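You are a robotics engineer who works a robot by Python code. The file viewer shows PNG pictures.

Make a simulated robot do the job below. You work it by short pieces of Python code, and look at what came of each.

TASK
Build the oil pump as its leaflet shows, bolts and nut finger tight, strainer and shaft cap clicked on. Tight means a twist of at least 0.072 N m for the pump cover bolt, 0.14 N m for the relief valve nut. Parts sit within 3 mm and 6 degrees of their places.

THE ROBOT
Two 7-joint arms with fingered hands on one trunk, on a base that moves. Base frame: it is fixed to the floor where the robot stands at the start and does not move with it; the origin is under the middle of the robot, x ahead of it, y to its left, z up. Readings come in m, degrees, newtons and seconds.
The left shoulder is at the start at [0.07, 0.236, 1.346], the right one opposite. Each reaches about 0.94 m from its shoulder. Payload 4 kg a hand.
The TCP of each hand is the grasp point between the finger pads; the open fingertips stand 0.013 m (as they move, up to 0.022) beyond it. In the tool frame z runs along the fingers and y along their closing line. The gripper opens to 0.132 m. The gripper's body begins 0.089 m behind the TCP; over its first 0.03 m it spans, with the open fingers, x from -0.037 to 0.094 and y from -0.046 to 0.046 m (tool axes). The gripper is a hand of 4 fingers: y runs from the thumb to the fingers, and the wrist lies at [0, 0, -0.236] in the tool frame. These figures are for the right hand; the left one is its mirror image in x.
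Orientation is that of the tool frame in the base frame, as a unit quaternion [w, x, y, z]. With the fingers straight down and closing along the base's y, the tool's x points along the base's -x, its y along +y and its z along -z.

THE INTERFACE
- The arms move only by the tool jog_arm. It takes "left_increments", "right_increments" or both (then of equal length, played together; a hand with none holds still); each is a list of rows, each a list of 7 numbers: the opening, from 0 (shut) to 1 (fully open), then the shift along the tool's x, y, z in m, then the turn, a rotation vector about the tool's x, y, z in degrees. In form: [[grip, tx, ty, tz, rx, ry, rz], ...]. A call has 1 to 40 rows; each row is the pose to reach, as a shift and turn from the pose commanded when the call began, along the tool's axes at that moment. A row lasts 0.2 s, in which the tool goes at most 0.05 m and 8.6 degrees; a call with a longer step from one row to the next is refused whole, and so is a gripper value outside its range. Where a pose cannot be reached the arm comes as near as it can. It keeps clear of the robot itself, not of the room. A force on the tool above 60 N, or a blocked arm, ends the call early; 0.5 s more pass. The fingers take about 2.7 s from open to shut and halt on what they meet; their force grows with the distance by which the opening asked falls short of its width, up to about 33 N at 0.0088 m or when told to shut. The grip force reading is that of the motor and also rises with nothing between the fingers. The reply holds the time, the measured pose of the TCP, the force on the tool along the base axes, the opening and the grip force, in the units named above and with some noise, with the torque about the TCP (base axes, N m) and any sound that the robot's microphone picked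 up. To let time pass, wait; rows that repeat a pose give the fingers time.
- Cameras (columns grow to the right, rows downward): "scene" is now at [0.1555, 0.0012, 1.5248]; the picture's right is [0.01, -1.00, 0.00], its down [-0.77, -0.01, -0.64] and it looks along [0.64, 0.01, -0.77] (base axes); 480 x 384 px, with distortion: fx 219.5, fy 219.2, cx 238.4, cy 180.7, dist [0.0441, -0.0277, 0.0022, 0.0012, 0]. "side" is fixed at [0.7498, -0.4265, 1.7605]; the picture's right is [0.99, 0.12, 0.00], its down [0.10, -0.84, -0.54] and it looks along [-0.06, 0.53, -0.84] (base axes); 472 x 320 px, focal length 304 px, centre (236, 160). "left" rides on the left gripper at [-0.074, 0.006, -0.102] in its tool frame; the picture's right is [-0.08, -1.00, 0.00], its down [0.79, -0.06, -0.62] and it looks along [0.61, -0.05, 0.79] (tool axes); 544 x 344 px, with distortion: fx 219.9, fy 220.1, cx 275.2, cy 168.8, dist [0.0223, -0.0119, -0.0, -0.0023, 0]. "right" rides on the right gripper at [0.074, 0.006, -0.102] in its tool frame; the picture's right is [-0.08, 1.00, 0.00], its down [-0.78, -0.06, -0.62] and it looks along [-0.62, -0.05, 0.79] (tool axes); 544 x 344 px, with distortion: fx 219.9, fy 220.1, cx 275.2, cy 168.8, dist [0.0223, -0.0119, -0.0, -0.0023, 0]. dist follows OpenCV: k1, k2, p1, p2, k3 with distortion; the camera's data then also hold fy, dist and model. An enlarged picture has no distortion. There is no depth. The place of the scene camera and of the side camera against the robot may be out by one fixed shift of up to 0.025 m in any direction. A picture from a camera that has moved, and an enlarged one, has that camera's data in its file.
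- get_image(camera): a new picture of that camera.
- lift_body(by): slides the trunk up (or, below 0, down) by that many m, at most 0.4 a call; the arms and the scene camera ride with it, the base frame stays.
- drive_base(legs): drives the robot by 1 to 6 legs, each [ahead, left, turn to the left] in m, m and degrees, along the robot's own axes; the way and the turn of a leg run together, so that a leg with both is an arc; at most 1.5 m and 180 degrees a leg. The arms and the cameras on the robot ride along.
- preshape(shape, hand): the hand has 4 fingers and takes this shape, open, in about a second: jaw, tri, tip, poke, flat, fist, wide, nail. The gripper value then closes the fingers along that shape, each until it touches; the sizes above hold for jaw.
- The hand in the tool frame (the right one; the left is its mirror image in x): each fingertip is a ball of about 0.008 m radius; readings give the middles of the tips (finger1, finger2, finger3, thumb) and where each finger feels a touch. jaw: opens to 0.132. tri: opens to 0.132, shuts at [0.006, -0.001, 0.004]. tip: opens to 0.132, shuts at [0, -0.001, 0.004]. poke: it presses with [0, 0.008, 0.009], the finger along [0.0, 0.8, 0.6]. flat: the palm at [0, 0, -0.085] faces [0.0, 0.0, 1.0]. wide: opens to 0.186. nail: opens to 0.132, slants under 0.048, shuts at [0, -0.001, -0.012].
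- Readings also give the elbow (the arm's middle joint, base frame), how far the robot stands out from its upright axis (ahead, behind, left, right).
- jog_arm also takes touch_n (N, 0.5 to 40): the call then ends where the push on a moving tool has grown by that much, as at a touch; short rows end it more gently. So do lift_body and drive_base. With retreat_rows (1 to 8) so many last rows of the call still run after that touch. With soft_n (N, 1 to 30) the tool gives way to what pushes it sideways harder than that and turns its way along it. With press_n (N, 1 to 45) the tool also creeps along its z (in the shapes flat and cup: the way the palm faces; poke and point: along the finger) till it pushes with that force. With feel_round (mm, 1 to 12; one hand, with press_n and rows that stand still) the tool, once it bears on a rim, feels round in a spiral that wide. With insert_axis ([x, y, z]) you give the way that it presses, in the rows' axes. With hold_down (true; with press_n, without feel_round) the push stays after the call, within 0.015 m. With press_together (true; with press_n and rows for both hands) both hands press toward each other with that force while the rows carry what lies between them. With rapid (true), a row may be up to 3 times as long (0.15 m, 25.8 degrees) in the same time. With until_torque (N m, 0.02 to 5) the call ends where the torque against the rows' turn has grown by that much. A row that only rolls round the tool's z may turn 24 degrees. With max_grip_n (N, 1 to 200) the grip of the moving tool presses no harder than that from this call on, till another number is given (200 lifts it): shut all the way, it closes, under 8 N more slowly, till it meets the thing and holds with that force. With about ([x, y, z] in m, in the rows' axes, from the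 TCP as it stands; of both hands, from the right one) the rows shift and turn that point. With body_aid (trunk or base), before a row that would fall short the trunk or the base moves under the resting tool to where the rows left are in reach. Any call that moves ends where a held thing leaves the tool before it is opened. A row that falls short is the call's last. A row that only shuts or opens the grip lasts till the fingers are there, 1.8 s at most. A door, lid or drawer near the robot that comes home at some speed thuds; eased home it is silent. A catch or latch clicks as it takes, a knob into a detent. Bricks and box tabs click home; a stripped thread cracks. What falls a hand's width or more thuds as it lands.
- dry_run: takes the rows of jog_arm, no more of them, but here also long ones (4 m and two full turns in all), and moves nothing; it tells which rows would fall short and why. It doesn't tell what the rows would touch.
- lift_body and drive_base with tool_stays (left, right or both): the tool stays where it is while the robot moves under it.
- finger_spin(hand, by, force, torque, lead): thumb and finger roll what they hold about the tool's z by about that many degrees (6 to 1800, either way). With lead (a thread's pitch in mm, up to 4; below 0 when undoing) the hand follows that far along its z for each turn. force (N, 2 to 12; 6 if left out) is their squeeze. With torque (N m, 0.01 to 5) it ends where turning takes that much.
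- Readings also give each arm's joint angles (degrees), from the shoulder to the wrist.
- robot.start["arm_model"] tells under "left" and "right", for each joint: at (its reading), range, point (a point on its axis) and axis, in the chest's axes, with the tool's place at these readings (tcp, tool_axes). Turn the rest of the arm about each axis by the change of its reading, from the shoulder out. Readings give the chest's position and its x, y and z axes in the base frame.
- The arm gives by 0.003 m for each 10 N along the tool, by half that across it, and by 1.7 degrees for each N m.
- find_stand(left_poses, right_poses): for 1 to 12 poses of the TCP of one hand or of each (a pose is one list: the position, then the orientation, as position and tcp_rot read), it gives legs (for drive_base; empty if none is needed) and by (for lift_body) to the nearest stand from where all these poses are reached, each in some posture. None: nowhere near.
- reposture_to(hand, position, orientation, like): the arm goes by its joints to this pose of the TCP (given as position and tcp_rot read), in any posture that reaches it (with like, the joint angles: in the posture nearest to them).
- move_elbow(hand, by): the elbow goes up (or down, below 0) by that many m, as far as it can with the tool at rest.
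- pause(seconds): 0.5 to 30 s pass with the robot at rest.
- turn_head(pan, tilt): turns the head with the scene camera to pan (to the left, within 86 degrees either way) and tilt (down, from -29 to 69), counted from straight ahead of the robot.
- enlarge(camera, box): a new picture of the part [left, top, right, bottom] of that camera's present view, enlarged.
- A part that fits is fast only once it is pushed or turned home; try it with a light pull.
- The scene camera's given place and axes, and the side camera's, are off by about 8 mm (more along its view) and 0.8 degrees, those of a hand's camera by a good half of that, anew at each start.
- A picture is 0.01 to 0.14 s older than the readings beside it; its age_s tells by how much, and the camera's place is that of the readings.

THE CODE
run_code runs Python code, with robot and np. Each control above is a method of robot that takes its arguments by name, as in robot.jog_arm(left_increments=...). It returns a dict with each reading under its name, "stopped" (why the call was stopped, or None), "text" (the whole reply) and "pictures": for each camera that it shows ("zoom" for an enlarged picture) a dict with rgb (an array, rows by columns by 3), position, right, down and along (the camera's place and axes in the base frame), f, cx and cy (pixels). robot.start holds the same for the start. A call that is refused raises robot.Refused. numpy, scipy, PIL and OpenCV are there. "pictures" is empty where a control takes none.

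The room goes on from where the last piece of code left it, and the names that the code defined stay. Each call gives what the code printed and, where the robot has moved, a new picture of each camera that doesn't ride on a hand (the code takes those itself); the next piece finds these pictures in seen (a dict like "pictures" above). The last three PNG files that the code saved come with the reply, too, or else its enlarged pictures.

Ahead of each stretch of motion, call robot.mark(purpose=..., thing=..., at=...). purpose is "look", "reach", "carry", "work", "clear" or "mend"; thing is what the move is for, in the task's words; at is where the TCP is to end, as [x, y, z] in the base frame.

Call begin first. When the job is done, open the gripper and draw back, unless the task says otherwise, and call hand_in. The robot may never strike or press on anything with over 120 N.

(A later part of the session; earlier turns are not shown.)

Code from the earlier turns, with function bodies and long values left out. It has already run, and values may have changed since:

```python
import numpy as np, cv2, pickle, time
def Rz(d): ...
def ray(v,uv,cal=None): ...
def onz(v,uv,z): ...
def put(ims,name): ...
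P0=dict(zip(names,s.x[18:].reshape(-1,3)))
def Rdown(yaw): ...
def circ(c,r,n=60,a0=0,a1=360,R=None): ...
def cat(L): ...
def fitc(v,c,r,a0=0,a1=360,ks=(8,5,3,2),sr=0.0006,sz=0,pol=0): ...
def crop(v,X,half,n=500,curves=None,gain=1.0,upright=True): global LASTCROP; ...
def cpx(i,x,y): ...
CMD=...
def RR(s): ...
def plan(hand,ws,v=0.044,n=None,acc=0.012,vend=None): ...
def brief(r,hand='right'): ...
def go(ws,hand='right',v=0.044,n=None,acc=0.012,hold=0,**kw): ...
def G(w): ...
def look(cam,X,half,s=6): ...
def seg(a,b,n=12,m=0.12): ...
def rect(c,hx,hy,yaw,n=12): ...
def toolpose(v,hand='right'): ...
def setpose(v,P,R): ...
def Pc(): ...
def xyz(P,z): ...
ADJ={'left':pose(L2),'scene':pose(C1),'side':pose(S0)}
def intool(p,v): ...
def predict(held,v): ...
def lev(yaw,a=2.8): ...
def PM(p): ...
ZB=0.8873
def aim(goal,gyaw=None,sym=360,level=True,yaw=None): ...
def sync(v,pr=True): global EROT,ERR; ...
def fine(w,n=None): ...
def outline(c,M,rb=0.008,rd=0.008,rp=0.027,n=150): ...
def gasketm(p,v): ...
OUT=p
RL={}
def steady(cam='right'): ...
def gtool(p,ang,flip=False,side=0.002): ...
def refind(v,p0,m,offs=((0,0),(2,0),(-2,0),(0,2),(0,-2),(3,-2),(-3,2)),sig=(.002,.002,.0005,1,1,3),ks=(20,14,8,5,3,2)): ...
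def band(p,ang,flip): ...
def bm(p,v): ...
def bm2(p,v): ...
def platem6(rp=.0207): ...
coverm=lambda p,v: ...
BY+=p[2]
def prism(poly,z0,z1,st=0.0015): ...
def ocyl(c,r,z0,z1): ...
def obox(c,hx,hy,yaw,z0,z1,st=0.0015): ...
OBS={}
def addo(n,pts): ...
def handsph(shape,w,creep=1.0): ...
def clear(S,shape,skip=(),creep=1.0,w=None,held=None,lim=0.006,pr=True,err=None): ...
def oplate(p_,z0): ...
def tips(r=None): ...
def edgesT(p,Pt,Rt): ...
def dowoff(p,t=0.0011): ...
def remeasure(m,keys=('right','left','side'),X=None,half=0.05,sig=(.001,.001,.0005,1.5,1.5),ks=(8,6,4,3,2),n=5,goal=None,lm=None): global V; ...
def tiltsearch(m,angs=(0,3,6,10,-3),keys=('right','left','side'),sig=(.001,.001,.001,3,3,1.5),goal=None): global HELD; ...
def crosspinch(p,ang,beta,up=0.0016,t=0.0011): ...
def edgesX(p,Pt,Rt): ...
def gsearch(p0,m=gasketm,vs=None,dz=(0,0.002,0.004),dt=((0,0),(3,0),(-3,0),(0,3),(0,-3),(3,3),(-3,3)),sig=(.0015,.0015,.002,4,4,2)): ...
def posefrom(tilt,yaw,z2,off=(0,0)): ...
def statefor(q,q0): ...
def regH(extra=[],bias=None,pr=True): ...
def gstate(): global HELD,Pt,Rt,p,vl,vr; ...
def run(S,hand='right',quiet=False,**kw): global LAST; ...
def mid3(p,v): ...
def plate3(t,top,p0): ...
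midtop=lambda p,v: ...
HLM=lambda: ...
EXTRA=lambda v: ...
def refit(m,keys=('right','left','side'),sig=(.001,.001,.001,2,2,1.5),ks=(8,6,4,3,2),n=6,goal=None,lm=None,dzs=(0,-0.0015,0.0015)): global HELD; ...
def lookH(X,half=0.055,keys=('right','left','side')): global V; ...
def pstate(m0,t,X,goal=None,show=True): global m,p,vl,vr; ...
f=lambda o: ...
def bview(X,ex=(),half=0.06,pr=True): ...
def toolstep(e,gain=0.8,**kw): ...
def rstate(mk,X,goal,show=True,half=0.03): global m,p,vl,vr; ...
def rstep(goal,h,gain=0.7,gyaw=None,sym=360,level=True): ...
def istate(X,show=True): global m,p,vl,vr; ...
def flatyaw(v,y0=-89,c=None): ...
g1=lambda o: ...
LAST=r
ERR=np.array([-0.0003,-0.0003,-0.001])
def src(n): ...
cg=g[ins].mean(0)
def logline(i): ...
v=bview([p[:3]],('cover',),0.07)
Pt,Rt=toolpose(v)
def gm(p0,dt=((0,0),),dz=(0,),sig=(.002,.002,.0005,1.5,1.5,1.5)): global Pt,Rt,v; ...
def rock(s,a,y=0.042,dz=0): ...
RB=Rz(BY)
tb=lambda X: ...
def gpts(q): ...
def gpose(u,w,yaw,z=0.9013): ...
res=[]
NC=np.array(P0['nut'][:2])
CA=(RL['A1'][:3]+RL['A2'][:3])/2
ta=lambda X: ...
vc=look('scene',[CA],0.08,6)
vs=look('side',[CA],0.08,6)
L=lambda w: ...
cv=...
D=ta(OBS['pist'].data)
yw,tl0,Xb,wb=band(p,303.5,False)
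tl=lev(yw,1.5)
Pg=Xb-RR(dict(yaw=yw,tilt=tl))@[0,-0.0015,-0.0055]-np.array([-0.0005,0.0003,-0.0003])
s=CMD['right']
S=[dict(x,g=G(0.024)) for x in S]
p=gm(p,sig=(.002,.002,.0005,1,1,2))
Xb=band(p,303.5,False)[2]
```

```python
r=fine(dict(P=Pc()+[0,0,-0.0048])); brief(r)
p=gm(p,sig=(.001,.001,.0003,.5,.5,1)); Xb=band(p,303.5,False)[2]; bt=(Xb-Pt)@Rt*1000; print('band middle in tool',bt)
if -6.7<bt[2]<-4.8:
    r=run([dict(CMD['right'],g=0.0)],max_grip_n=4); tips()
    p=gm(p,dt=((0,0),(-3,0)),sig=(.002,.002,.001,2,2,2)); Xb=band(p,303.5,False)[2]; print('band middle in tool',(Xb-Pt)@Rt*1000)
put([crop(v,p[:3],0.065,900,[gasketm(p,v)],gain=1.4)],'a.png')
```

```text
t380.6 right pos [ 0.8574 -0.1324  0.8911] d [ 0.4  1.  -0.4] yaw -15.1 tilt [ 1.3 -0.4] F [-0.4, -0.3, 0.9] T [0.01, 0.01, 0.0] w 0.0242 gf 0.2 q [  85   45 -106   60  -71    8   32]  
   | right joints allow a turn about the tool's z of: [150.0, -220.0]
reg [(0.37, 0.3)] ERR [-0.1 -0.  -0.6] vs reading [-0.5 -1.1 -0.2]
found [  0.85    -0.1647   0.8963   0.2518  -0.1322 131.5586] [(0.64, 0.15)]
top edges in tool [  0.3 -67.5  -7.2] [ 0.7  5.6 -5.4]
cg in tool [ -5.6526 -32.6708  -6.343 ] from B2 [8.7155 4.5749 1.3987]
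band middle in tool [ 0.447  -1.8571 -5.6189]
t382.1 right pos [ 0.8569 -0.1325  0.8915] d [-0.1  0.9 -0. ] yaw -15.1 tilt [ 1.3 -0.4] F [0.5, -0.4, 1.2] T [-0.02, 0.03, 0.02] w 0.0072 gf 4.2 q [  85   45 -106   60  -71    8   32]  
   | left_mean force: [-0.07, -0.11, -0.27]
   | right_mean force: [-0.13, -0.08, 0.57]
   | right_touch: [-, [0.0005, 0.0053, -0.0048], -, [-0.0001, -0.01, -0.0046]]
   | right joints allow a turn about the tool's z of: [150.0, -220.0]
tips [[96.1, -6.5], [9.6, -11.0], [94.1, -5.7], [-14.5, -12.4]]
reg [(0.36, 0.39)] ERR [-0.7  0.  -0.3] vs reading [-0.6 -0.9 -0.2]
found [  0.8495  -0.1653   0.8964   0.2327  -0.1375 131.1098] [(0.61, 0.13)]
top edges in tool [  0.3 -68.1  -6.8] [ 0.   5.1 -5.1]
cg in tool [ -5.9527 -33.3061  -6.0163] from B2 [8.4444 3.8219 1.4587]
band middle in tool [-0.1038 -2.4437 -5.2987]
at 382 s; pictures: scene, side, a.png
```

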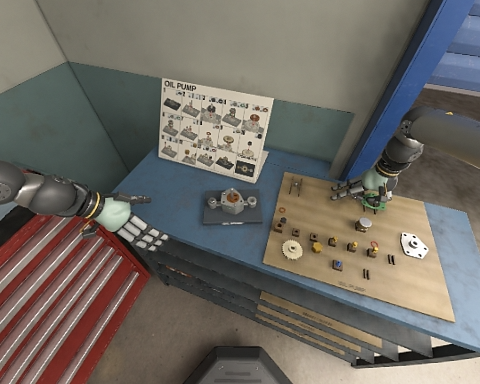

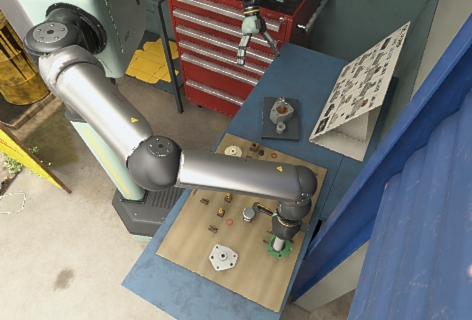

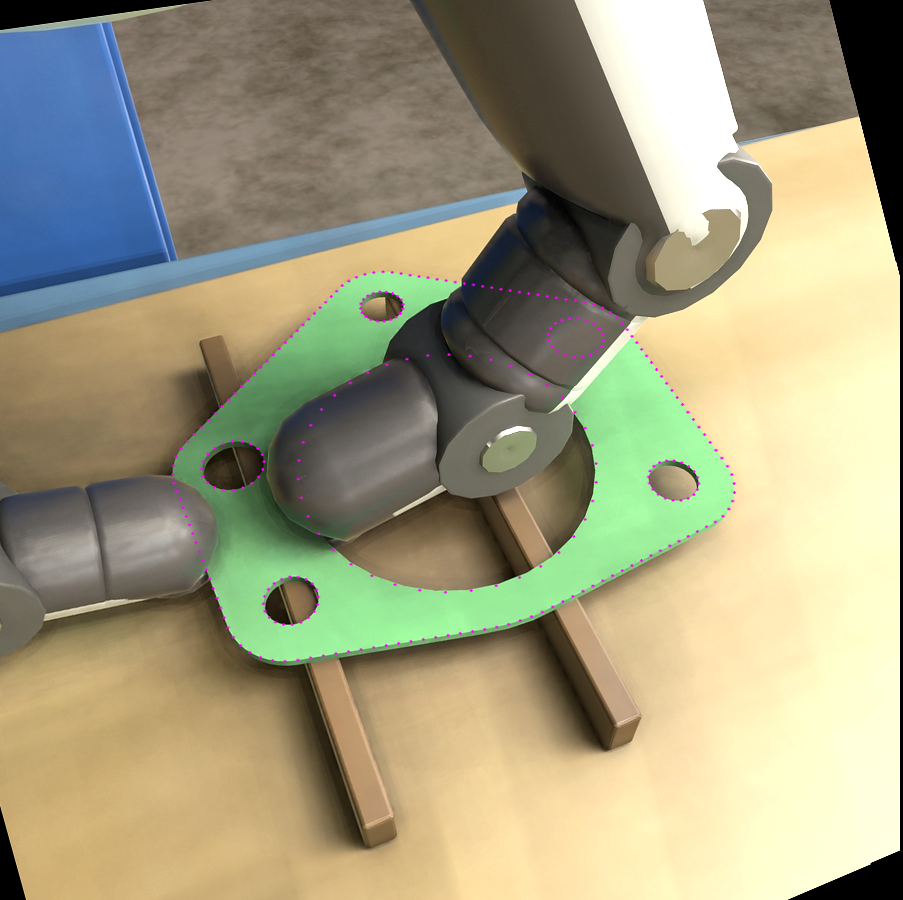

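```python
HELD=intool(p,v); s=CMD['right']; robot.mark(purpose='carry',thing='gasket',at=[float(CA[0]),float(CA[1])+0.04,0.892])
r=run([dict(s,P=s['P']+[0,0,z*0.001]) for z in (1.5,5,11,19,26,30)]); tips()
v=bview([p[:3]+[0,0,0.015]],('cover',),0.08); p=gsearch(predict(HELD,v),vs=[v],dz=(0,-0.003),dt=((0,0),(4,-1),(-4,1),(8,-2)),sig=(.002,.002,.002,4,4,2)); Pt,Rt=toolpose(v); edgesT(p,Pt,Rt)
put([crop(v,p[:3],0.065,900,[gasketm(p,v)],gain=1.4)],'a.png')
```

```text
t383.9 right pos [ 0.8573 -0.1336  0.9227] d [ 0.3 -0.2  1.2] yaw -15.1 tilt [ 1.3 -0.4] F [-0.5, -0.8, 0.0] T [0.02, 0.01, 0.03] w 0.0067 gf 3.9 q [  90   46 -108   63  -73    9   34]  
   | right_touch: [-, [-0.0001, 0.0049, -0.0039], -, [0.0, -0.0103, -0.004]]
   | right joints allow a turn about the tool's z of: [140.0, -220.0]
tips [[93.0, -3.3], [9.6, -11.0], [86.9, -0.8], [-14.8, -12.1]]
reg [(0.3, 0.34)] ERR [-0.2  0.3 -0.1] vs reading [-0.5  0.4 -1.3]
found [  0.8502  -0.1651   0.9254   1.6857  -0.5178 131.2677] [(0.58, 0.15)]
top edges in tool [  0.3 -68.1  -4.7] [-0.   5.1 -5. ]
at 384 s; pictures: scene, side, a.png
```

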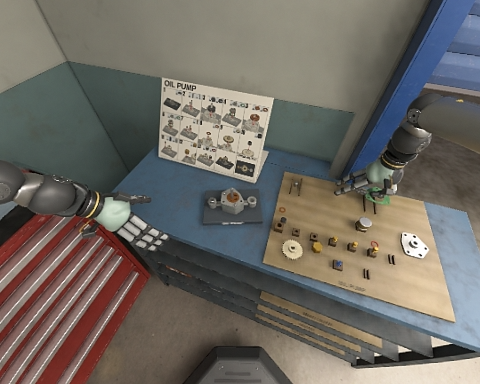

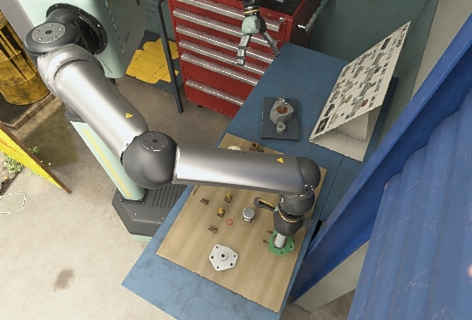

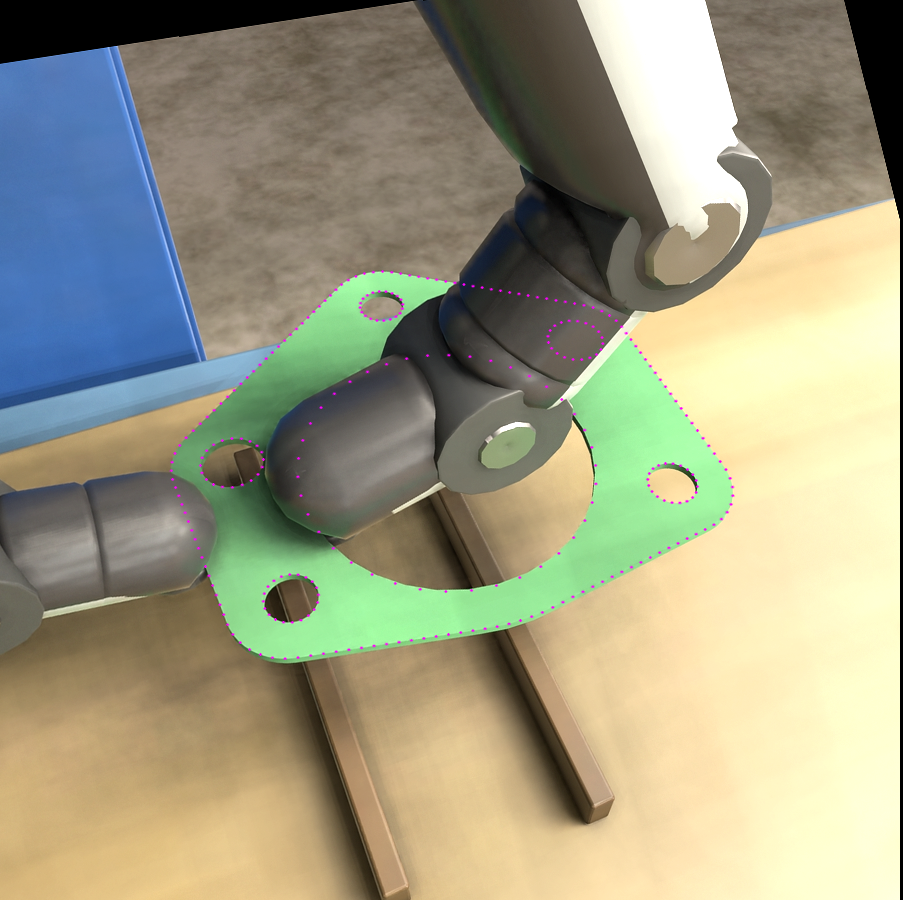

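```python
HELD=intool(p,v)
def gposeA(u,w,z,yaw=129.2,tilt=(0,0)):
    c=CA+RB@[u,w,0]; P=c-Rz(yaw)@[*cg,0]; return np.r_[P[:2],z,tilt[0],tilt[1],yaw]
qA=gposeA(0.0,0.010,0.9075); w=aim(qA[:3],qA[5]); print(w)
s=CMD['right']
S=plan('right',[dict(P=xyz(s['P']*0.8+w['P']*0.2,0.930),b=0.03),dict(w,P=xyz(w['P'],0.928),b=0.015),w],v=0.036,acc=0.008)
hp=lambda: np.array([HELD[0]+HELD[1]@x for x in outline([0,0,-0.0011],np.eye(3),*OUT,n=40)[0]])
o=clear(S,'nail',skip=('gB',),creep=1.0,w=0.007,held=hp(),lim=0.012)
if all(d>0.003 for d,i in o.values()):
    r=run(S); tips()
```

```text
{'P': array([0.9287, 0.122 , 0.9026]), 'yaw': np.float64(-17.007596802730745), 'tilt': array([-0.2316,  0.1396, -0.0009])}
clearance: leaflet/idle -2.1 @11.0, pist/thumb 9.5 @13.0, railA2/held 11.1 @13.0, railA1/held 11.1 @13.0 | rows 13
at 384 s; pictures: none, as the robot has not moved
```

```python
D=OBS['leaflet'].data; print(D.min(0),D.max(0)); Dl=ta(D); k=(Dl[:,2]<40)&(Dl[:,1]<200); print(Dl[k].min(0),Dl[k].max(0)); 
for z in (-10,0,10,20,40,60,100):
    k=(np.abs(Dl[:,2]-z)<3); 
    if k.any(): e=Dl[k]; print(z,np.round(e[e[:,1].argmin()],0),np.round(e[(e[:,0]+e[:,1]*0.5).argmin()],0))
X=np.array([0.98,0.21,0.90])
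vc=look('scene',[X],0.12,4); setpose(vc,*ADJ['scene'])
vs=look('side',[X],0.12,4); setpose(vs,*ADJ['side'])
nm,Xs,rs=handsph('nail',0.007,1.0); Xi=(w['P']+Xs@RR(w).T)[[n=='idle' for n in nm]]
Dn=D[np.linalg.norm(D-X,axis=1)<0.15][::5]
put([crop(vc,X,0.11,700,[Dn,Xi],gain=1.2),crop(vs,X,0.11,700,[Dn,Xi],gain=1.2)],'a.png')
```

```text
[0.9405 0.1693 0.883 ] [1.214  0.6048 1.1778]
[-22.7972 136.2209 -11.121 ] [  3.4103 197.4819  38.019 ]
-10 [-23. 138. -11.] [-23. 138. -11.]
0 [-18. 137.  -0.] [-18. 137.  -0.]
10 [-13. 137.  11.] [-13. 137.  11.]
20 [ -8. 137.  22.] [ -8. 137.  22.]
40 [ -0. 136.  38.] [ -0. 136.  38.]
60 [ 10. 136.  60.] [ 10. 136.  60.]
100 [ 28. 135.  98.] [ 28. 135.  98.]
at 384 s; pictures: a.png
```

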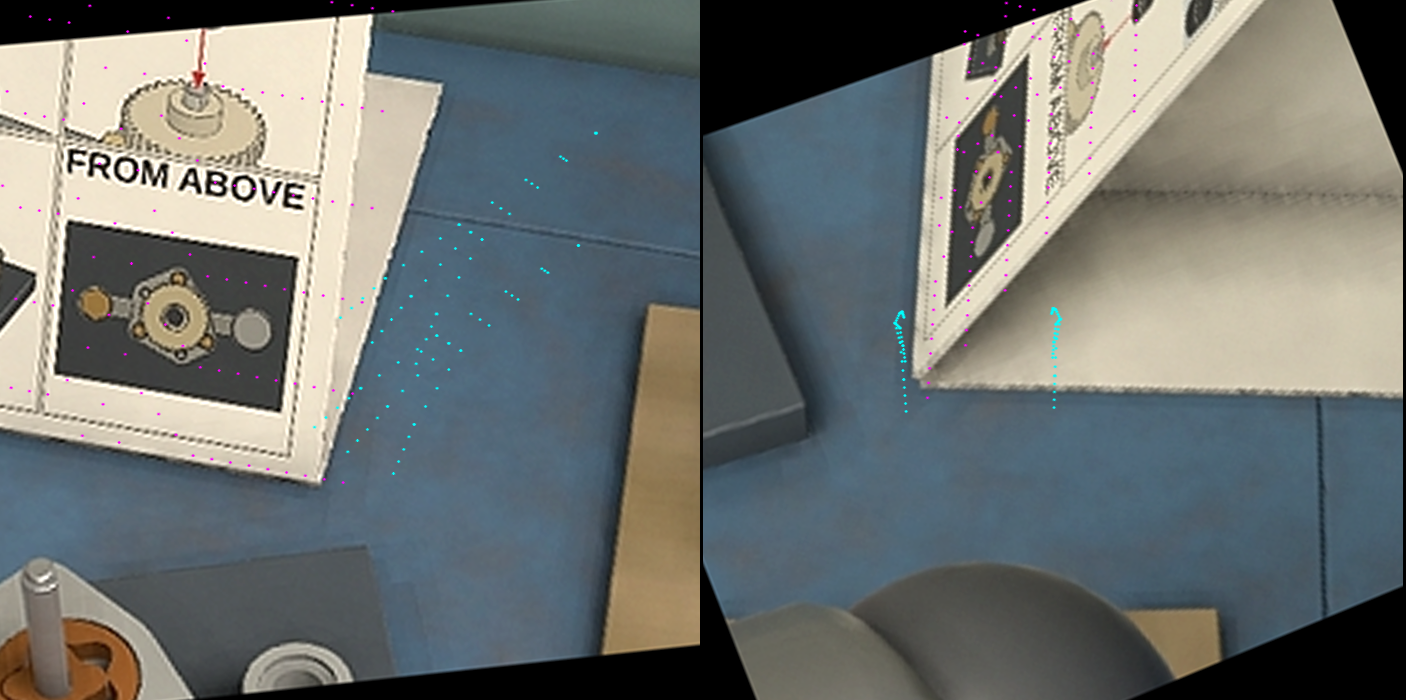

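```python
def rayc(i,x,y):
    vv,uv=cpx(i,x,y); return ray(vv,uv)
def tri2(a,b):
    A=sum(np.eye(3)-np.outer(d,d)/(d@d) for P,d in (a,b)); B=sum((np.eye(3)-np.outer(d,d)/(d@d))@P for P,d in (a,b)); return np.linalg.solve(A,B)
c0_=tri2(rayc(-2,321,484),rayc(-1,214,379)); print(c0_,ta(c0_))
n1=np.cross(rayc(-2,321,484)[1],rayc(-2,374,15)[1]); n2=np.cross(rayc(-1,214,379)[1],rayc(-1,560,0)[1]); e=np.cross(n1,n2); e/=np.linalg.norm(e)*np.sign(e[2]); print(e@RB)
b1_=onz(*cpx(-2,0,432),c0_[2]); f=(b1_-c0_)/np.linalg.norm(b1_-c0_); print(f@RB)
bk=onz(*cpx(-1,690,395),c0_[2]); g_=(bk-c0_)/np.linalg.norm(bk-c0_); print(g_@RB)
a_,b_=np.meshgrid(np.arange(0,0.4,0.004),np.arange(0,0.32,0.004))
sheet=c0_+a_.reshape(-1,1)*f+b_.reshape(-1,1)*e; base=c0_+a_.reshape(-1,1)*f+b_.reshape(-1,1)*0.6*g_+[0,0,0.001]
addo('leaflet',np.vstack([sheet,base]))
for dy in (0,3,6,9):
    qA=gposeA(0.0,0.010,0.9075,129.2+dy); w=aim(qA[:3],qA[5]); lo=dict(w,P=w['P']-[0,0,0.0115])
    o=clear([lo],'nail',skip=('gB',),creep=0.0,w=0.02,pr=False,lim=0.02); print(dy,{k:round(d*1000,1) for k,(d,i) in o.items()})
```

```text
[0.9392 0.2243 0.8848] [-26.05   143.8971  -9.3402]
[ 0.5051 -0.0232  0.8627]
[0.0378 0.9993 0.    ]
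[ 0.9975 -0.0704  0.    ]
Traceback (most recent call last):
  File "code250", line 14, in <module>
    o=clear([lo],'nail',skip=('gB',),creep=0.0,w=0.02,pr=False,lim=0.02); print(dy,{k:round(d*1000,1) for k,(d,i) in o.items()})
KeyError: 'g'
at 384 s; pictures: none, as the robot has not moved
```

```python
for dy in (0,3,6,9):
    qA=gposeA(0.0,0.010,0.9075,129.2+dy); w=aim(qA[:3],qA[5]); lo=dict(w,P=w['P']-[0,0,0.0115],g=G(0.02))
    o=clear([lo],'nail',skip=('gB',),creep=0.0,w=0.02,pr=False,lim=0.02); print(dy,{k:round(d*1000,1) for k,(d,i) in o.items()})
    o=clear([dict(lo,P=lo['P']+[0,0,z]) for z in (0.035,0.02,0)],'nail',skip=('gB',),creep=0.0,w=0.02,pr=False,lim=0.02); print('  ',{k:round(d*1000,1) for k,(d,i) in o.items() if k[0]=='leaflet'})
```

```text
0 {('railA1', 'thumb'): np.float64(10.4), ('railA2', 'thumb'): np.float64(-0.1), ('pist', 'thumb'): np.float64(-2.6), ('leaflet', 'idle'): np.float64(3.2)}
   {('leaflet', 'idle'): np.float64(-2.5)}
3 {('railA1', 'thumb'): np.float64(10.2), ('railA2', 'thumb'): np.float64(-0.1), ('pist', 'thumb'): np.float64(-2.7), ('leaflet', 'idle'): np.float64(4.6)}
   {('leaflet', 'idle'): np.float64(-6.8)}
6 {('railA1', 'thumb'): np.float64(10.1), ('railA2', 'thumb'): np.float64(-0.3), ('pist', 'thumb'): np.float64(-2.8), ('fixture', 'idle'): np.float64(13.4), ('leaflet', 'idle'): np.float64(0.2)}
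   {('leaflet', 'idle'): np.float64(-8.2)}
9 {('railA1', 'thumb'): np.float64(9.9), ('railA2', 'thumb'): np.float64(-0.5), ('pist', 'thumb'): np.float64(-2.9), ('fixture', 'idle'): np.float64(6.4), ('leaflet', 'idle'): np.float64(-4.1)}
   {('leaflet', 'idle'): np.float64(-9.3)}
at 384 s; pictures: none, as the robot has not moved
```

```python
qA=gposeA(0.0,0.009,0.9085,129.7); w=aim(qA[:3],qA[5])
s=CMD['right']; back=RB@[0,-0.02,0]
S=plan('right',[dict(P=xyz(s['P']*0.8+w['P']*0.2,0.928),b=0.03),dict(w,P=xyz(w['P']+back*2,0.920),b=0.02),w],v=0.036,acc=0.008)
_h=handsph
def handsph_c(shape,w_,creep=1.0,k0=0.4):
    nm,X,r=_h(shape,w_,creep); i=[j for j,n in enumerate(nm) if n=='idle']; drop=set(i[:15]+i[45:60]); k=[j for j in range(len(nm)) if j not in drop]; return [nm[j] for j in k],X[k],r[k]
handsph=handsph_c
o=clear(S,'nail',skip=('gB',),creep=1.0,w=0.007,held=hp(),lim=0.012); handsph=_h
if all(d>0.002 for d,i in o.values()):
    r=run(S); tips()
    v=look('right',[CA,CA+[0,0,0.01]],0.07)
```

```text
clearance: leaflet/idle 8.3 @12.0, pist/thumb 10.2 @12.0, pist/idle 10.5 @6.5 | rows 12
t386.8 right pos [0.9283 0.1221 0.9025] d [ 0.2  1.  -1.1] yaw -16.6 tilt [ 0. -0.] F [-0.4, 0.6, -0.4] T [-0.02, -0.01, 0.02] w 0.0067 gf 3.9 q [  88    9 -114   41  -71   17   52]  
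   | right_touch: [-, [-0.0001, 0.0051, -0.0033], -, [0.0, -0.0098, -0.004]]
   | right joints allow a turn about the tool's z of: [140.0, -250.0]
tips [[93.0, -3.3], [9.6, -11.0], [86.9, -0.8], [-14.8, -12.1]]
at 387 s; pictures: scene, side, 5240_zoom.png, 5241_zoom.png, 5242_zoom.png
```

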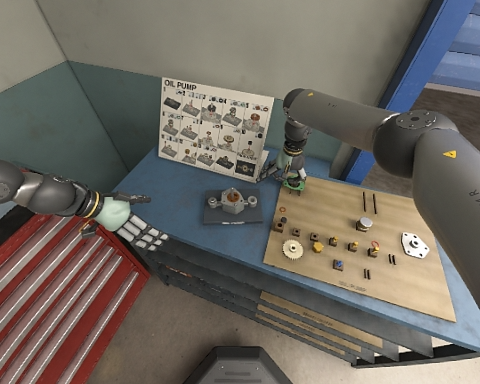

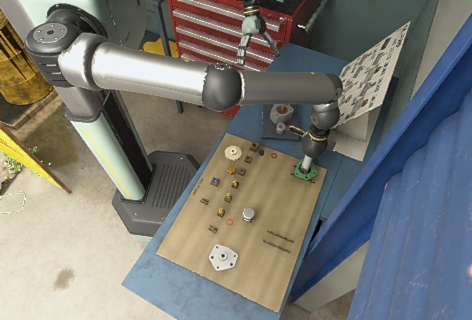

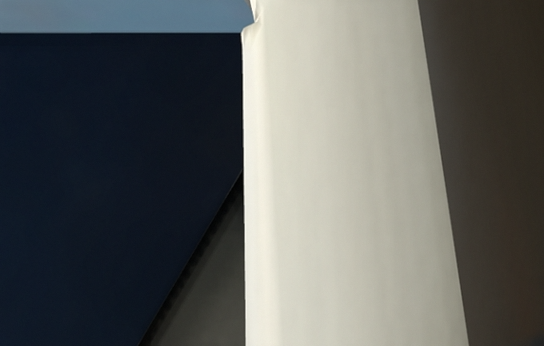

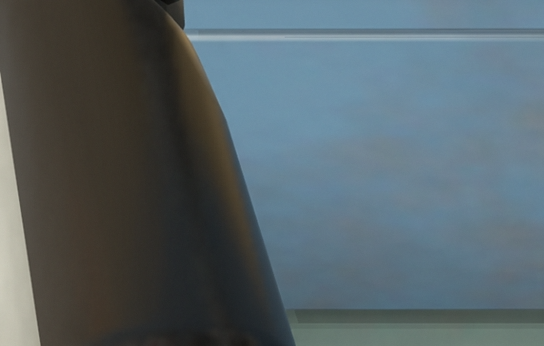

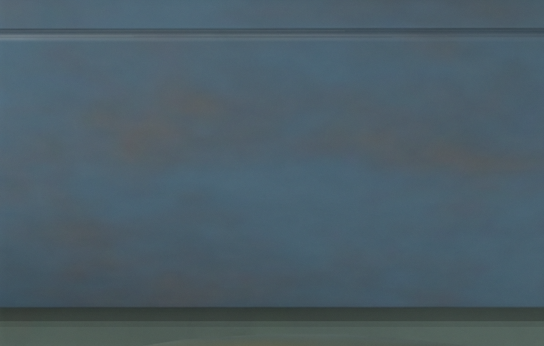

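```python
steady(); v=look('right',[CA,CA+[0,0,0.01]],0.075)
v['adj']=np.zeros(6); v['adj'][:3]=np.array(LAST['right_position'])+[-0.0005,-0.0003,-0.0005]-toolpose(v)[0]
p=gsearch(predict(HELD,v),vs=[v],dz=(0,),dt=((0,0),),sig=(.001,.001,.001,2,2,2)); Pt,Rt=toolpose(v); edgesT(p,Pt,Rt)
RAc=[rect(RL[k][:3],RL[k][3],RL[k][4],BY,14) for k in ('A1','A2')]
PI=np.array(P0['pist']); print(PI)
cv=[gasketm(p,v),circ(PI,0.0062,40),cat(RAc),L(0.0518)]
vs=look('side',[CA],0.07,6); setpose(vs,*ADJ['side']); vc=look('scene',[CA],0.07,6); setpose(vc,*ADJ['scene'])
put([crop(v,p[:3],0.07,900,cv,gain=1.4)],'a.png'); put([crop(vs,p[:3],0.06,600,cv,gain=1.3),crop(vc,p[:3],0.06,600,cv,gain=1.3)],'b.png')
```

```text
found [  0.9203   0.0901   0.9068   0.3902  -0.0352 129.6063] [(0.59, 0.12)]
top edges in tool [  0.2 -68.1  -4.5] [-0.  5. -5.]
[0.9249 0.0804 0.9016]
at 387 s; pictures: a.png, b.png
```

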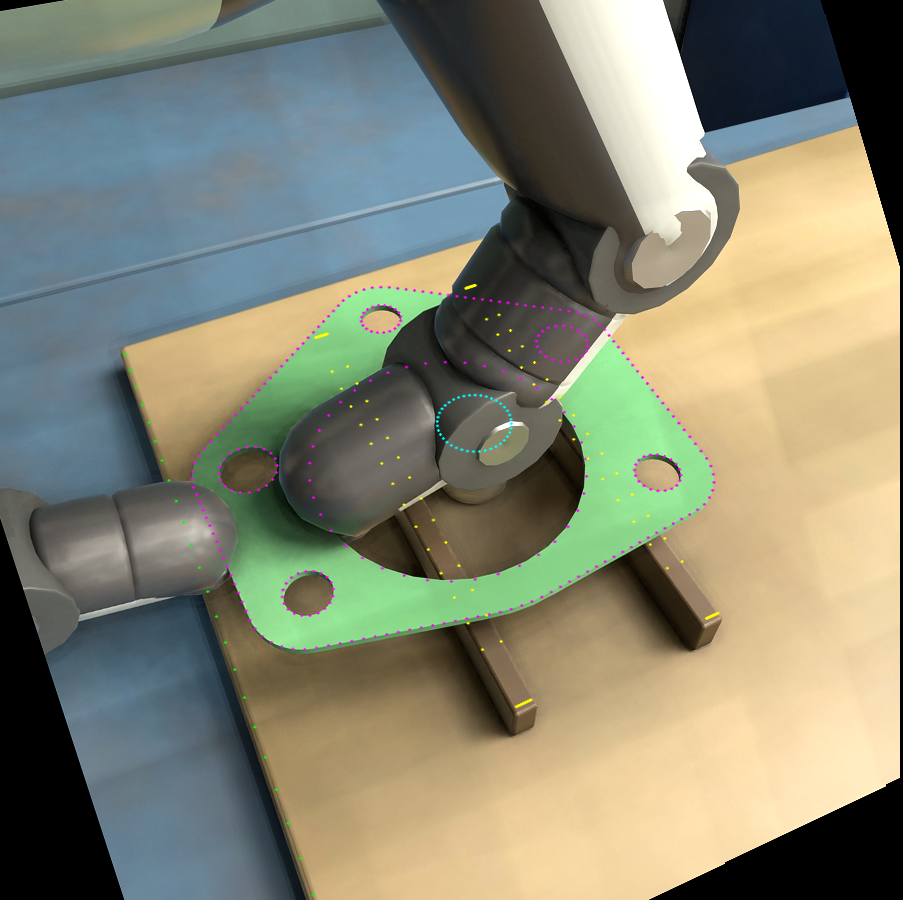

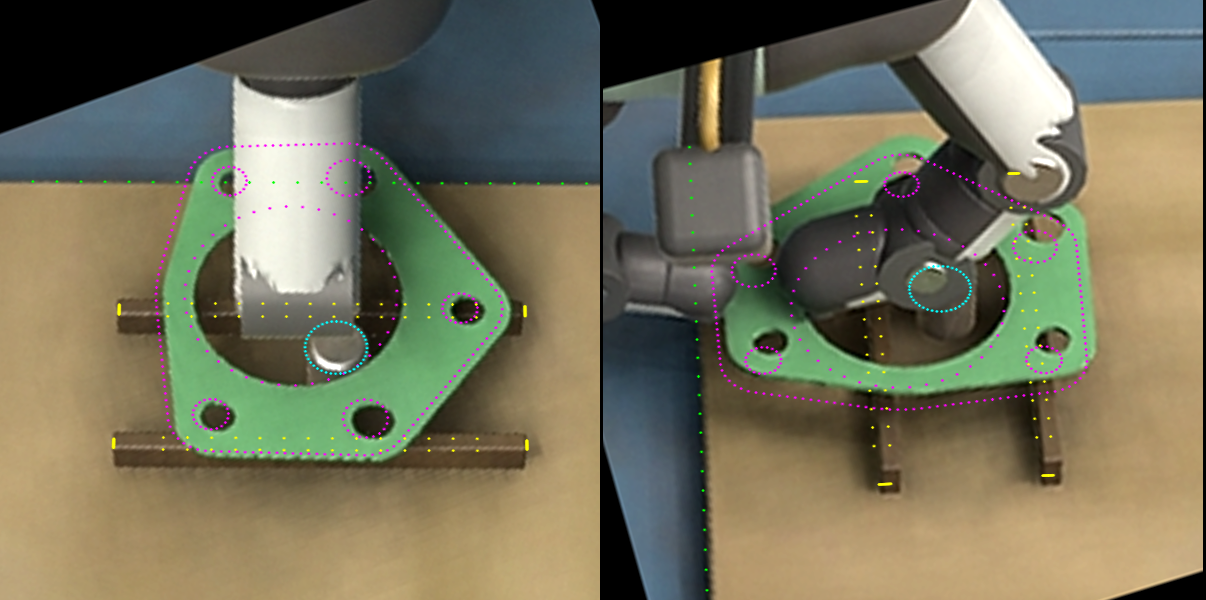

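```python
s=CMD['right']; tl=s['tilt']+lev(s['yaw'],-2.0)
r=go(dict(P=s['P']+RB@[0.001,0.0003,0]+[0,0,-0.0092],tilt=tl),v=0.0025,acc=0.001,hold=1); tips()
steady(); v=look('right',[CA,CA+[0,0,0.01]],0.075)
v['adj']=np.zeros(6); v['adj'][:3]=np.array(LAST['right_position'])+[-0.0005,-0.0003,-0.0005]-toolpose(v)[0]
p=gsearch(predict(HELD,v),vs=[v],dz=(0,),dt=((0,0),),sig=(.001,.001,.001,2,2,2)); Pt,Rt=toolpose(v); edgesT(p,Pt,Rt)
cv=[gasketm(p,v),circ(PI,0.0062,40),cat(RAc),L(0.0518)]
vs=look('side',[CA],0.07,6); setpose(vs,*ADJ['side']); vc=look('scene',[CA],0.07,6); setpose(vc,*ADJ['scene'])
put([crop(v,p[:3],0.07,700,cv,gain=1.4),crop(vc,p[:3],0.05,700,None,gain=1.3)],'a.png')
```

```text
t389.3 right pos [0.9309 0.122  0.8951] d [1.8 0.9 0.7] yaw -16.6 tilt [-2.5  0.4] F [-0.4, 0.0, 0.1] T [0.01, 0.01, -0.03] w 0.0067 gf 3.5 q [  86    5 -117   36  -72   18   51]  
   | right_touch: [-, [-0.0003, 0.0047, -0.0038], -, [0.0007, -0.0094, -0.004]]
   | right joints allow a turn about the tool's z of: [140.0, -240.0]
tips [[93.6, -4.8], [9.6, -11.0], [86.9, -0.8], [-14.8, -12.1]]
found [  0.923    0.0902   0.9006  -1.8773   0.2993 129.6658] [(0.6, 0.11)]
top edges in tool [  0.3 -68.1  -4.4] [-0.  5. -5.]
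at 389 s; pictures: scene, side, a.png
```

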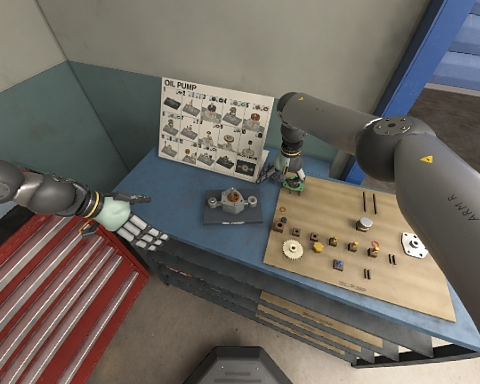

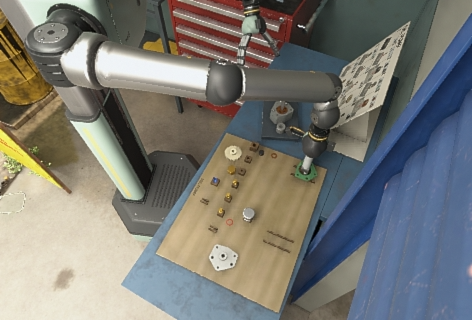

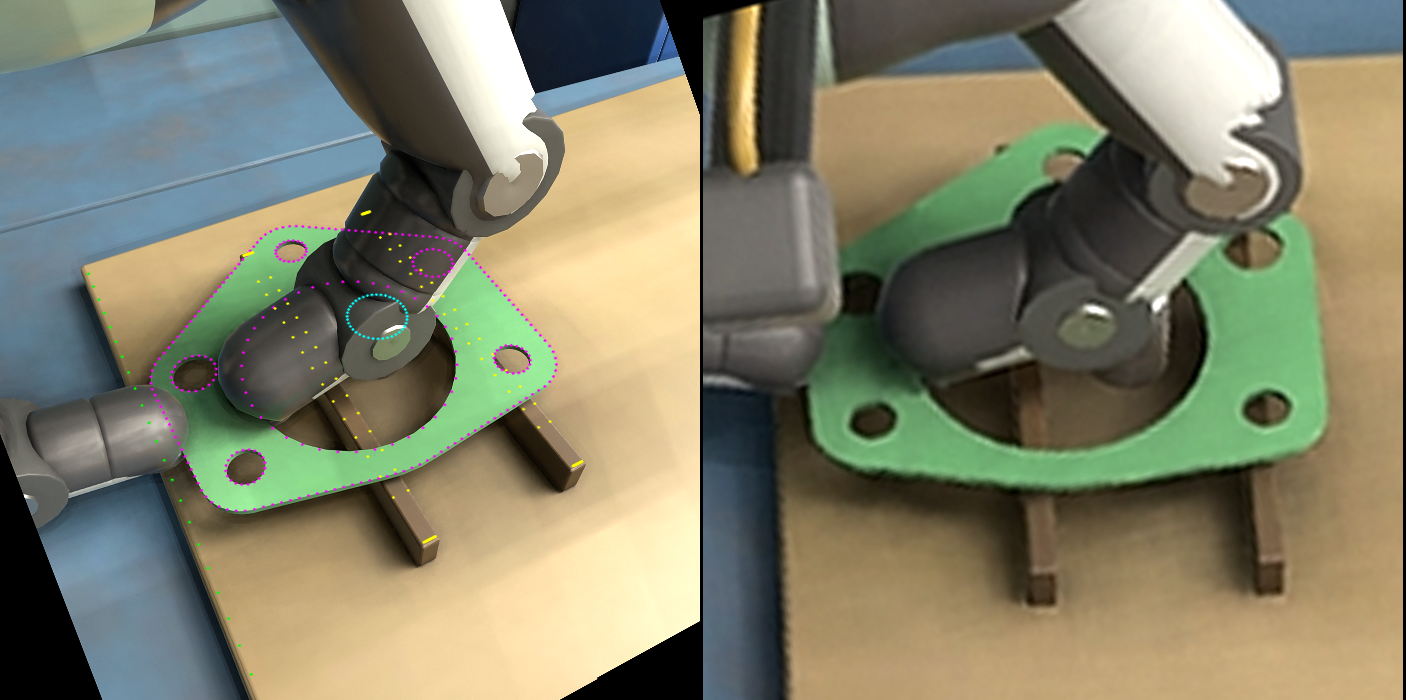

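```python
s=CMD['right']
S=[dict(s,P=s['P']-[0,0,z*0.001]) for z in (0.8,2,3,3.3,3.3)]; S+=[dict(S[-1],g=G(0.019))]
r=run(S); tips()
robot.mark(purpose='reach',thing='gasket',at=[0.923,0.090,0.901])
s=CMD['right']; Pm=xyz(np.array([0.9235,0.0905,0]),0.917)
S=plan('right',[dict(P=s['P']+[0,0,0.007]+RB@[0,-0.001,0],b=0.004),dict(P=s['P']+[0,0,0.016]+RB@[0,-0.016,0],b=0.008),dict(P=Pm,tilt=lev(s['yaw'],0.0))],v=0.008,acc=0.003)
o=clear(S,'nail',skip=('gB',),creep=0.0,w=0.019,lim=0.008)
if all(d>0.001 for k,(d,i) in o.items() if k[0]=='leaflet'):
    r=run(S); r=robot.preshape(shape='tip',hand='right'); LAST=r; CMD['right']['g']=1.0
steady(); v=look('right',[CA,CA+[0,0,0.01]],0.075)
v['adj']=np.zeros(6); v['adj'][:3]=np.array(LAST['right_position'])+[-0.0005,-0.0003,-0.0005]-toolpose(v)[0]
p=refind(v,[0.923,0.090,0.8958,0,0,129.7],gasketm,sig=(.002,.002,.001,.5,.5,3))
cv=[gasketm(p,v),circ(PI,0.0062,40),cat(RAc),L(0.0518)]
put([crop(v,p[:3],0.075,900,cv,gain=1.4)],'a.png')
```

```text
t391.8 right pos [0.9296 0.1201 0.8911] d [ 0.5 -1.  -0. ] yaw -16.7 tilt [-2.4  0.3] F [0.7, 2.3, 1.2] T [-0.08, 0.03, 0.01] w 0.0207 gf 0.1 q [  86    5 -117   36  -72   18   51]  
   | left_mean force: [-0.21, -0.07, -0.23]
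   | right_mean force: [0.52, 0.63, 1.7]
   | right_touch: [-, -, -, [-0.0001, -0.0237, -0.0042]]
   | right joints allow a turn about the tool's z of: [150.0, -240.0]
tips [[99.9, -10.5], [16.7, -11.1], [101.4, -11.9], [-22.0, -12.6]]
clearance: pist/thumb -1.3 @0.2, railA2/thumb 1.1 @0.2, leaflet/idle 1.6 @0.2 | rows 8
t394.0 right pos [0.9221 0.0911 0.9174] d [-1.4  0.6  0.4] yaw -16.4 tilt [-0.2 -0.1] F [0.0, 0.5, -0.4] T [-0.05, -0.06, -0.01] w 0.019 gf 0.1 q [  89   15 -112   48  -72   14   52]  
   | right joints allow a turn about the tool's z of: [130.0, -240.0]
found [  0.9226   0.0877   0.894   -0.0648   0.6426 132.7493] [(0.15, 0.39)]
at 395 s; pictures: scene, side, a.png
```

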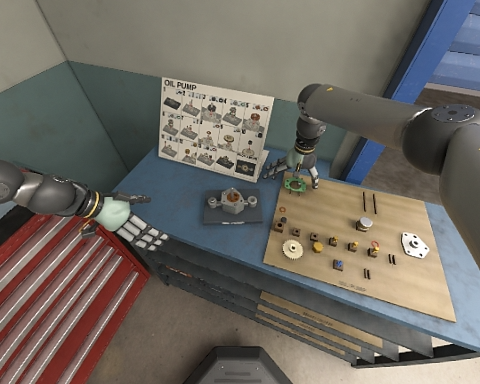

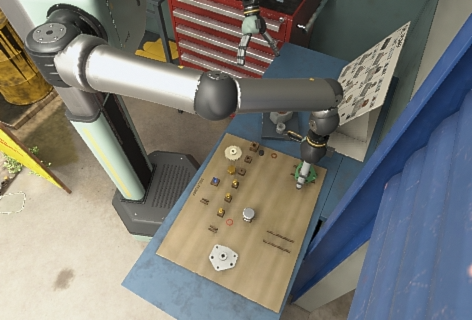

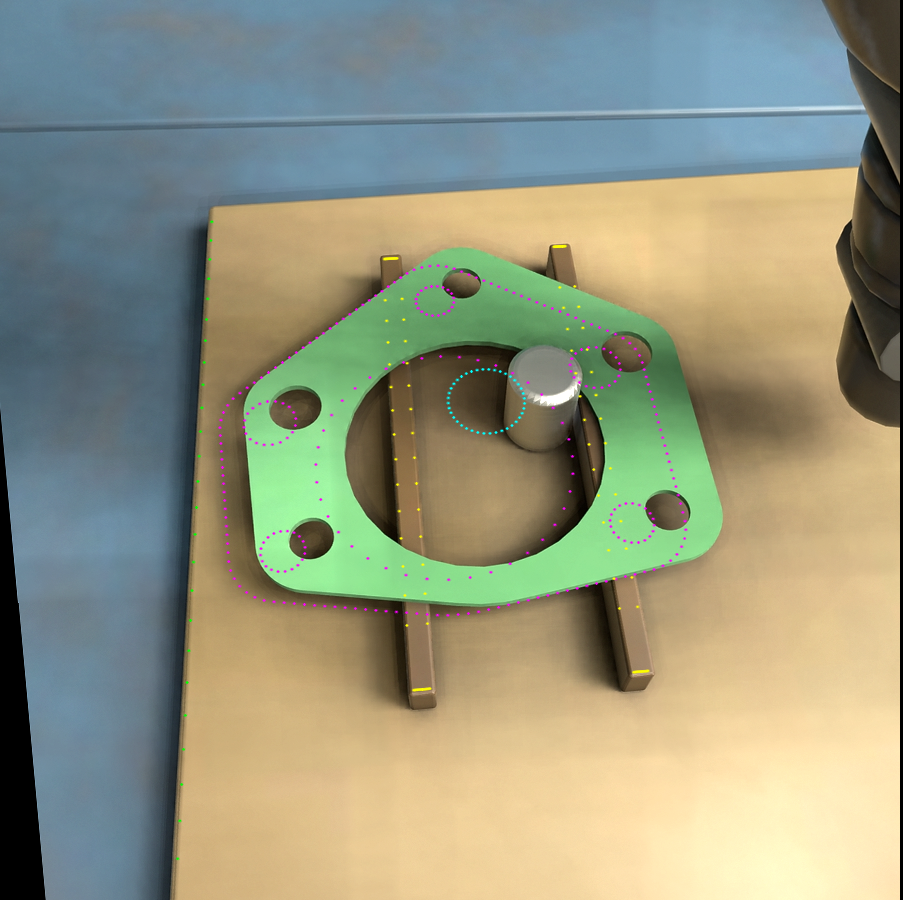

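```python
def edgeL(): 
    P=xyz(CA,ZB)+RB@[0,0.0518,0]; return seg(P+RB@[-0.06,0,0],P+RB@[0.06,0,0],20,0.0)
p=refind(v,[0.923,0.083,0.8955,0,0,130],gasketm,offs=[(a,b) for a in (-3,0,3) for b in (-3,0,3)],sig=(.002,.002,.001,.5,.5,3))
cgw=p[:3]+PM(p)@[*cg,0]; print('centroid on rails',ta(cgw))
PIn=onz(*cpx(-1,545,372),0.9016); pp,q=fitc(v,PIn,0.0055,sz=0.0005); print(pp,q,ta(pp[:3]))
hc=p[:3]+PM(p)@[.0022,0,0]; print('piston from hole centre',(pp[:3]-hc)@RB*1000)
put([crop(v,p[:3],0.06,900,[gasketm(p,v),circ(pp[:3],pp[3],40),cat(RAc),L(0.0518)],gain=1.4)],'a.png')
```

```text
found [  0.921    0.0831   0.8983   0.0815  -0.0641 132.8444] [(0.76, 0.13)]
centroid on rails [2.6    2.9796 4.1976]
[0.9259 0.0694 0.9016 0.0061] [(0.78, 0.11)] [ 7.1543 -7.9899  7.489 ]
piston from hole centre [ 10.6139 -12.6729   3.2924]
at 395 s; pictures: a.png
```

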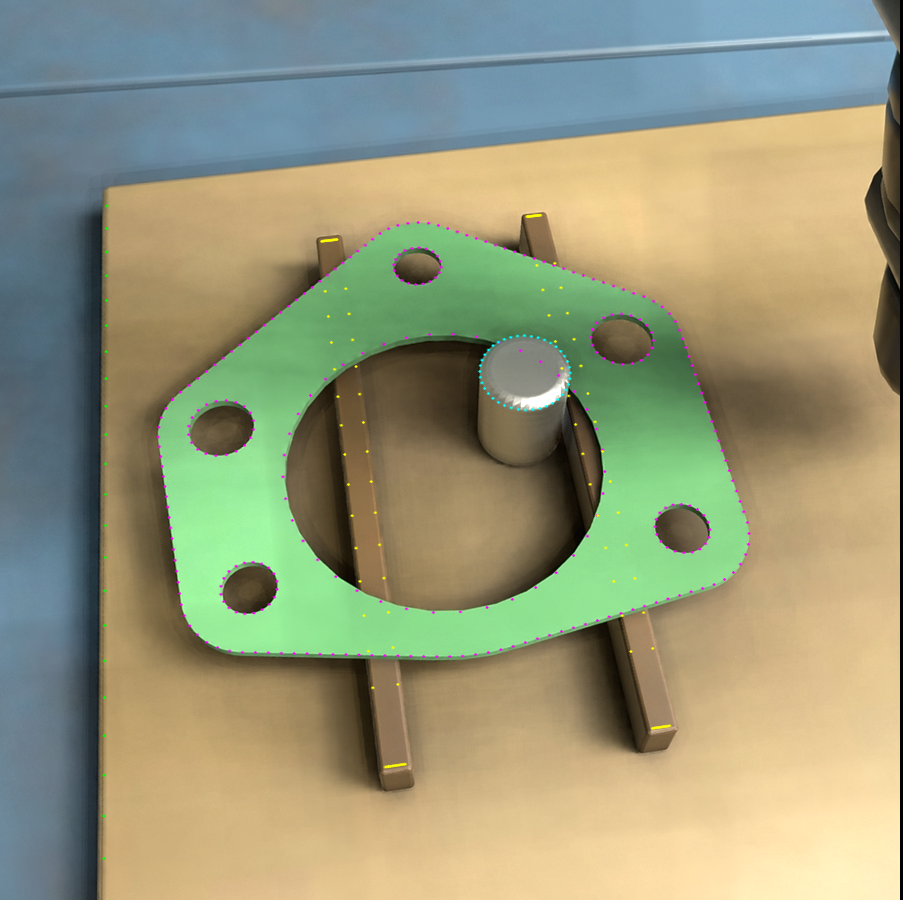

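```python
sync(v); P0['pist']=np.array([pp[0]-0.001,pp[1],0.9016])
yw,tl,X,wd=gtool(p,123.5,True,side=0.0); R=Rdown(yw); X=X+R[:,0]*((cgw-X)@R[:,0])
X=X+R[:,1]*0.0078; tl=lev(yw,-0.2)
Pg=X-RR(dict(yaw=yw,tilt=tl))@[0,-0.0017,0.0054]-ERR*[1,1,0]-[0,0,max(ERR[2],0)]
print(yw,Pg,ERR,ta(Pg))
S=plan('right',[dict(P=Pg+[0,0,0.0012],yaw=yw,tilt=tl,g=G(0.101))],v=0.006,acc=0.002); S=[dict(x,g=G(0.101)) for x in S]
clear(S,'tip',skip=('gB','pist'),creep=0.0,w=0.101)
r=run(S,max_grip_n=8); tips()
def aview():
    global v
    steady(); v=look('right',[CA+[0,0.01,0]],0.075)
    v['adj']=np.zeros(6); v['adj'][:3]=np.array(LAST['right_position'])+[-0.0005,-0.0003,-0.0005]-toolpose(v)[0]
def gma(p0,dt=((0,0),),dz=(0,-0.0015,0.0015),sig=(.002,.002,.0015,1,1,2),pic=True):
    global Pt,Rt,cgw
    aview(); p=gsearch(p0,vs=[v],dz=dz,dt=dt,sig=sig); Pt,Rt=toolpose(v); edgesT(p,Pt,Rt); cgw=p[:3]+PM(p)@[*cg,0]; print('cg in tool',(cgw-Pt)@Rt*1000,'on rails',ta(cgw))
    put([crop(v,p[:3],0.07,800,[gasketm(p,v),cat(RAc),L(0.0518)],gain=1.4)],'a.png'); return p
p=gma(p)
```

```text
tool [0.9213 0.0908 0.917 ] ERR [-2.2  0.3  0. ] [ 0.03 -0.14 -0.01]
-13.6555182405881 [0.9296 0.0919 0.9037] [-0.0022  0.0003  0.    ] [ 4.0786 14.6273  9.5915]
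clearance: all over 6 mm | rows 6
t396.6 right pos [0.9286 0.0911 0.9046] d [-1.  -0.8 -0.3] yaw -13.6 tilt [-0.2 -0.1] F [0.4, -0.9, 0.2] T [-0.04, 0.0, 0.0] w 0.1012 gf 0.1 q [  88   12 -114   43  -71   16   48]  
   | right joints allow a turn about the tool's z of: [140.0, -240.0]
tips [[102.9, -12.6], [57.8, 5.7], [99.1, -9.2], [-60.6, 5.0]]
found [  0.9214   0.0831   0.8971   0.069   -0.0215 132.9523] [(0.73, 0.18)]
top edges in tool [  6.8 -44.7   7.2] [ 6.6 28.5  6.9]
cg in tool [ 0.6284 -9.8855  7.037 ] on rails [2.9925 3.1692 2.9714]
at 397 s; pictures: scene, side, a.png
```

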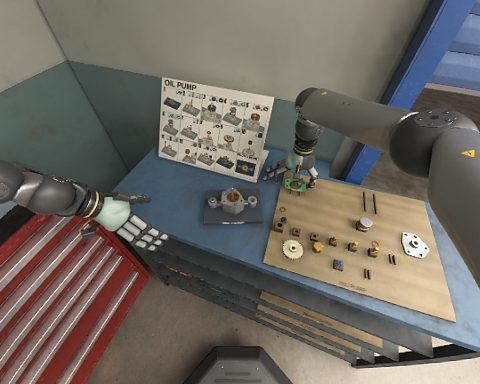

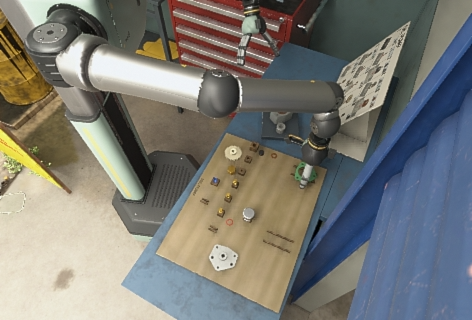

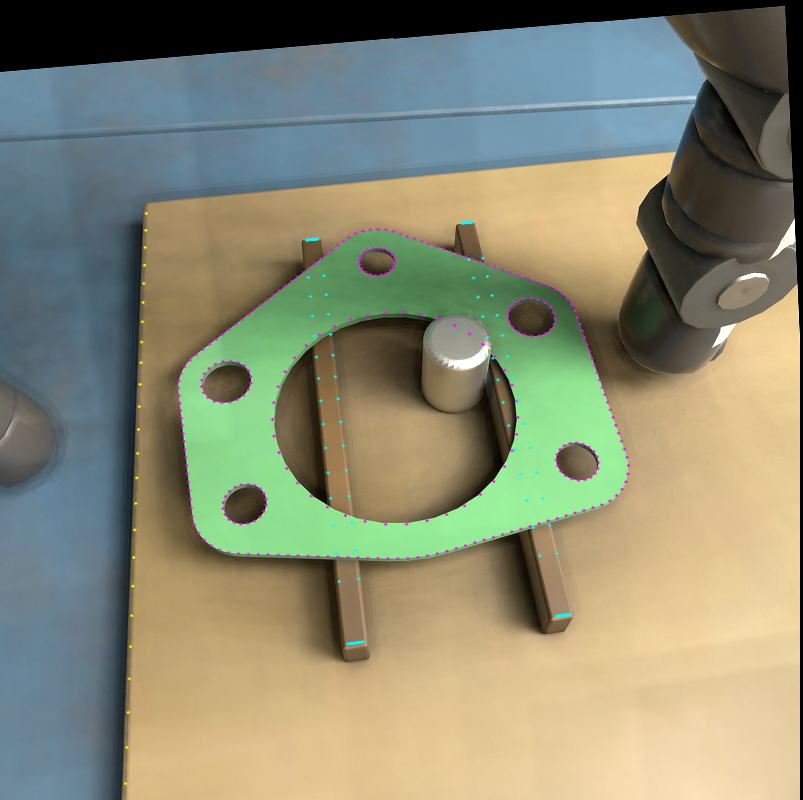

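```python
s=CMD['right']; d=RB@[0,0.0008,0]+[0,0,-0.0020]
S=[dict(s,P=s['P']+d*f,g=G(w_*0.001)) for f,w_ in ((0.15,96),(0.3,91),(0.5,87.7),(0.7,84.4),(0.9,81.1),(1,77.8),(1,77.8))]
r=run(S); tips()
p=gma(p+[0.002,0.006,0,0,0,0],dz=(0,),dt=((0,0),),sig=(.003,.003,.001,.7,.7,3))
```

```text
t399.2 right pos [0.9272 0.0918 0.9011] d [-2.7 -0.9 -1.8] yaw -13.6 tilt [-0.2 -0.1] F [0.4, 0.4, 0.1] T [-0.01, -0.02, 0.02] w 0.0781 gf 0.0 q [  88   12 -114   43  -71   16   48]  
   | right joints allow a turn about the tool's z of: [140.0, -240.0]
tips [[103.4, -11.7], [46.8, 5.0], [103.2, -11.9], [-49.0, 3.9]]
found [  0.9239   0.088    0.8951  -0.0016   0.0378 129.5404] [(0.75, 0.15)]
top edges in tool [  6.1 -39.5   5.6] [ 1.6 33.5  5.4]
cg in tool [-2.1453 -5.1375  5.5206] on rails [3.8874 8.3413 0.9852]
at 399 s; pictures: scene, side, a.png
```

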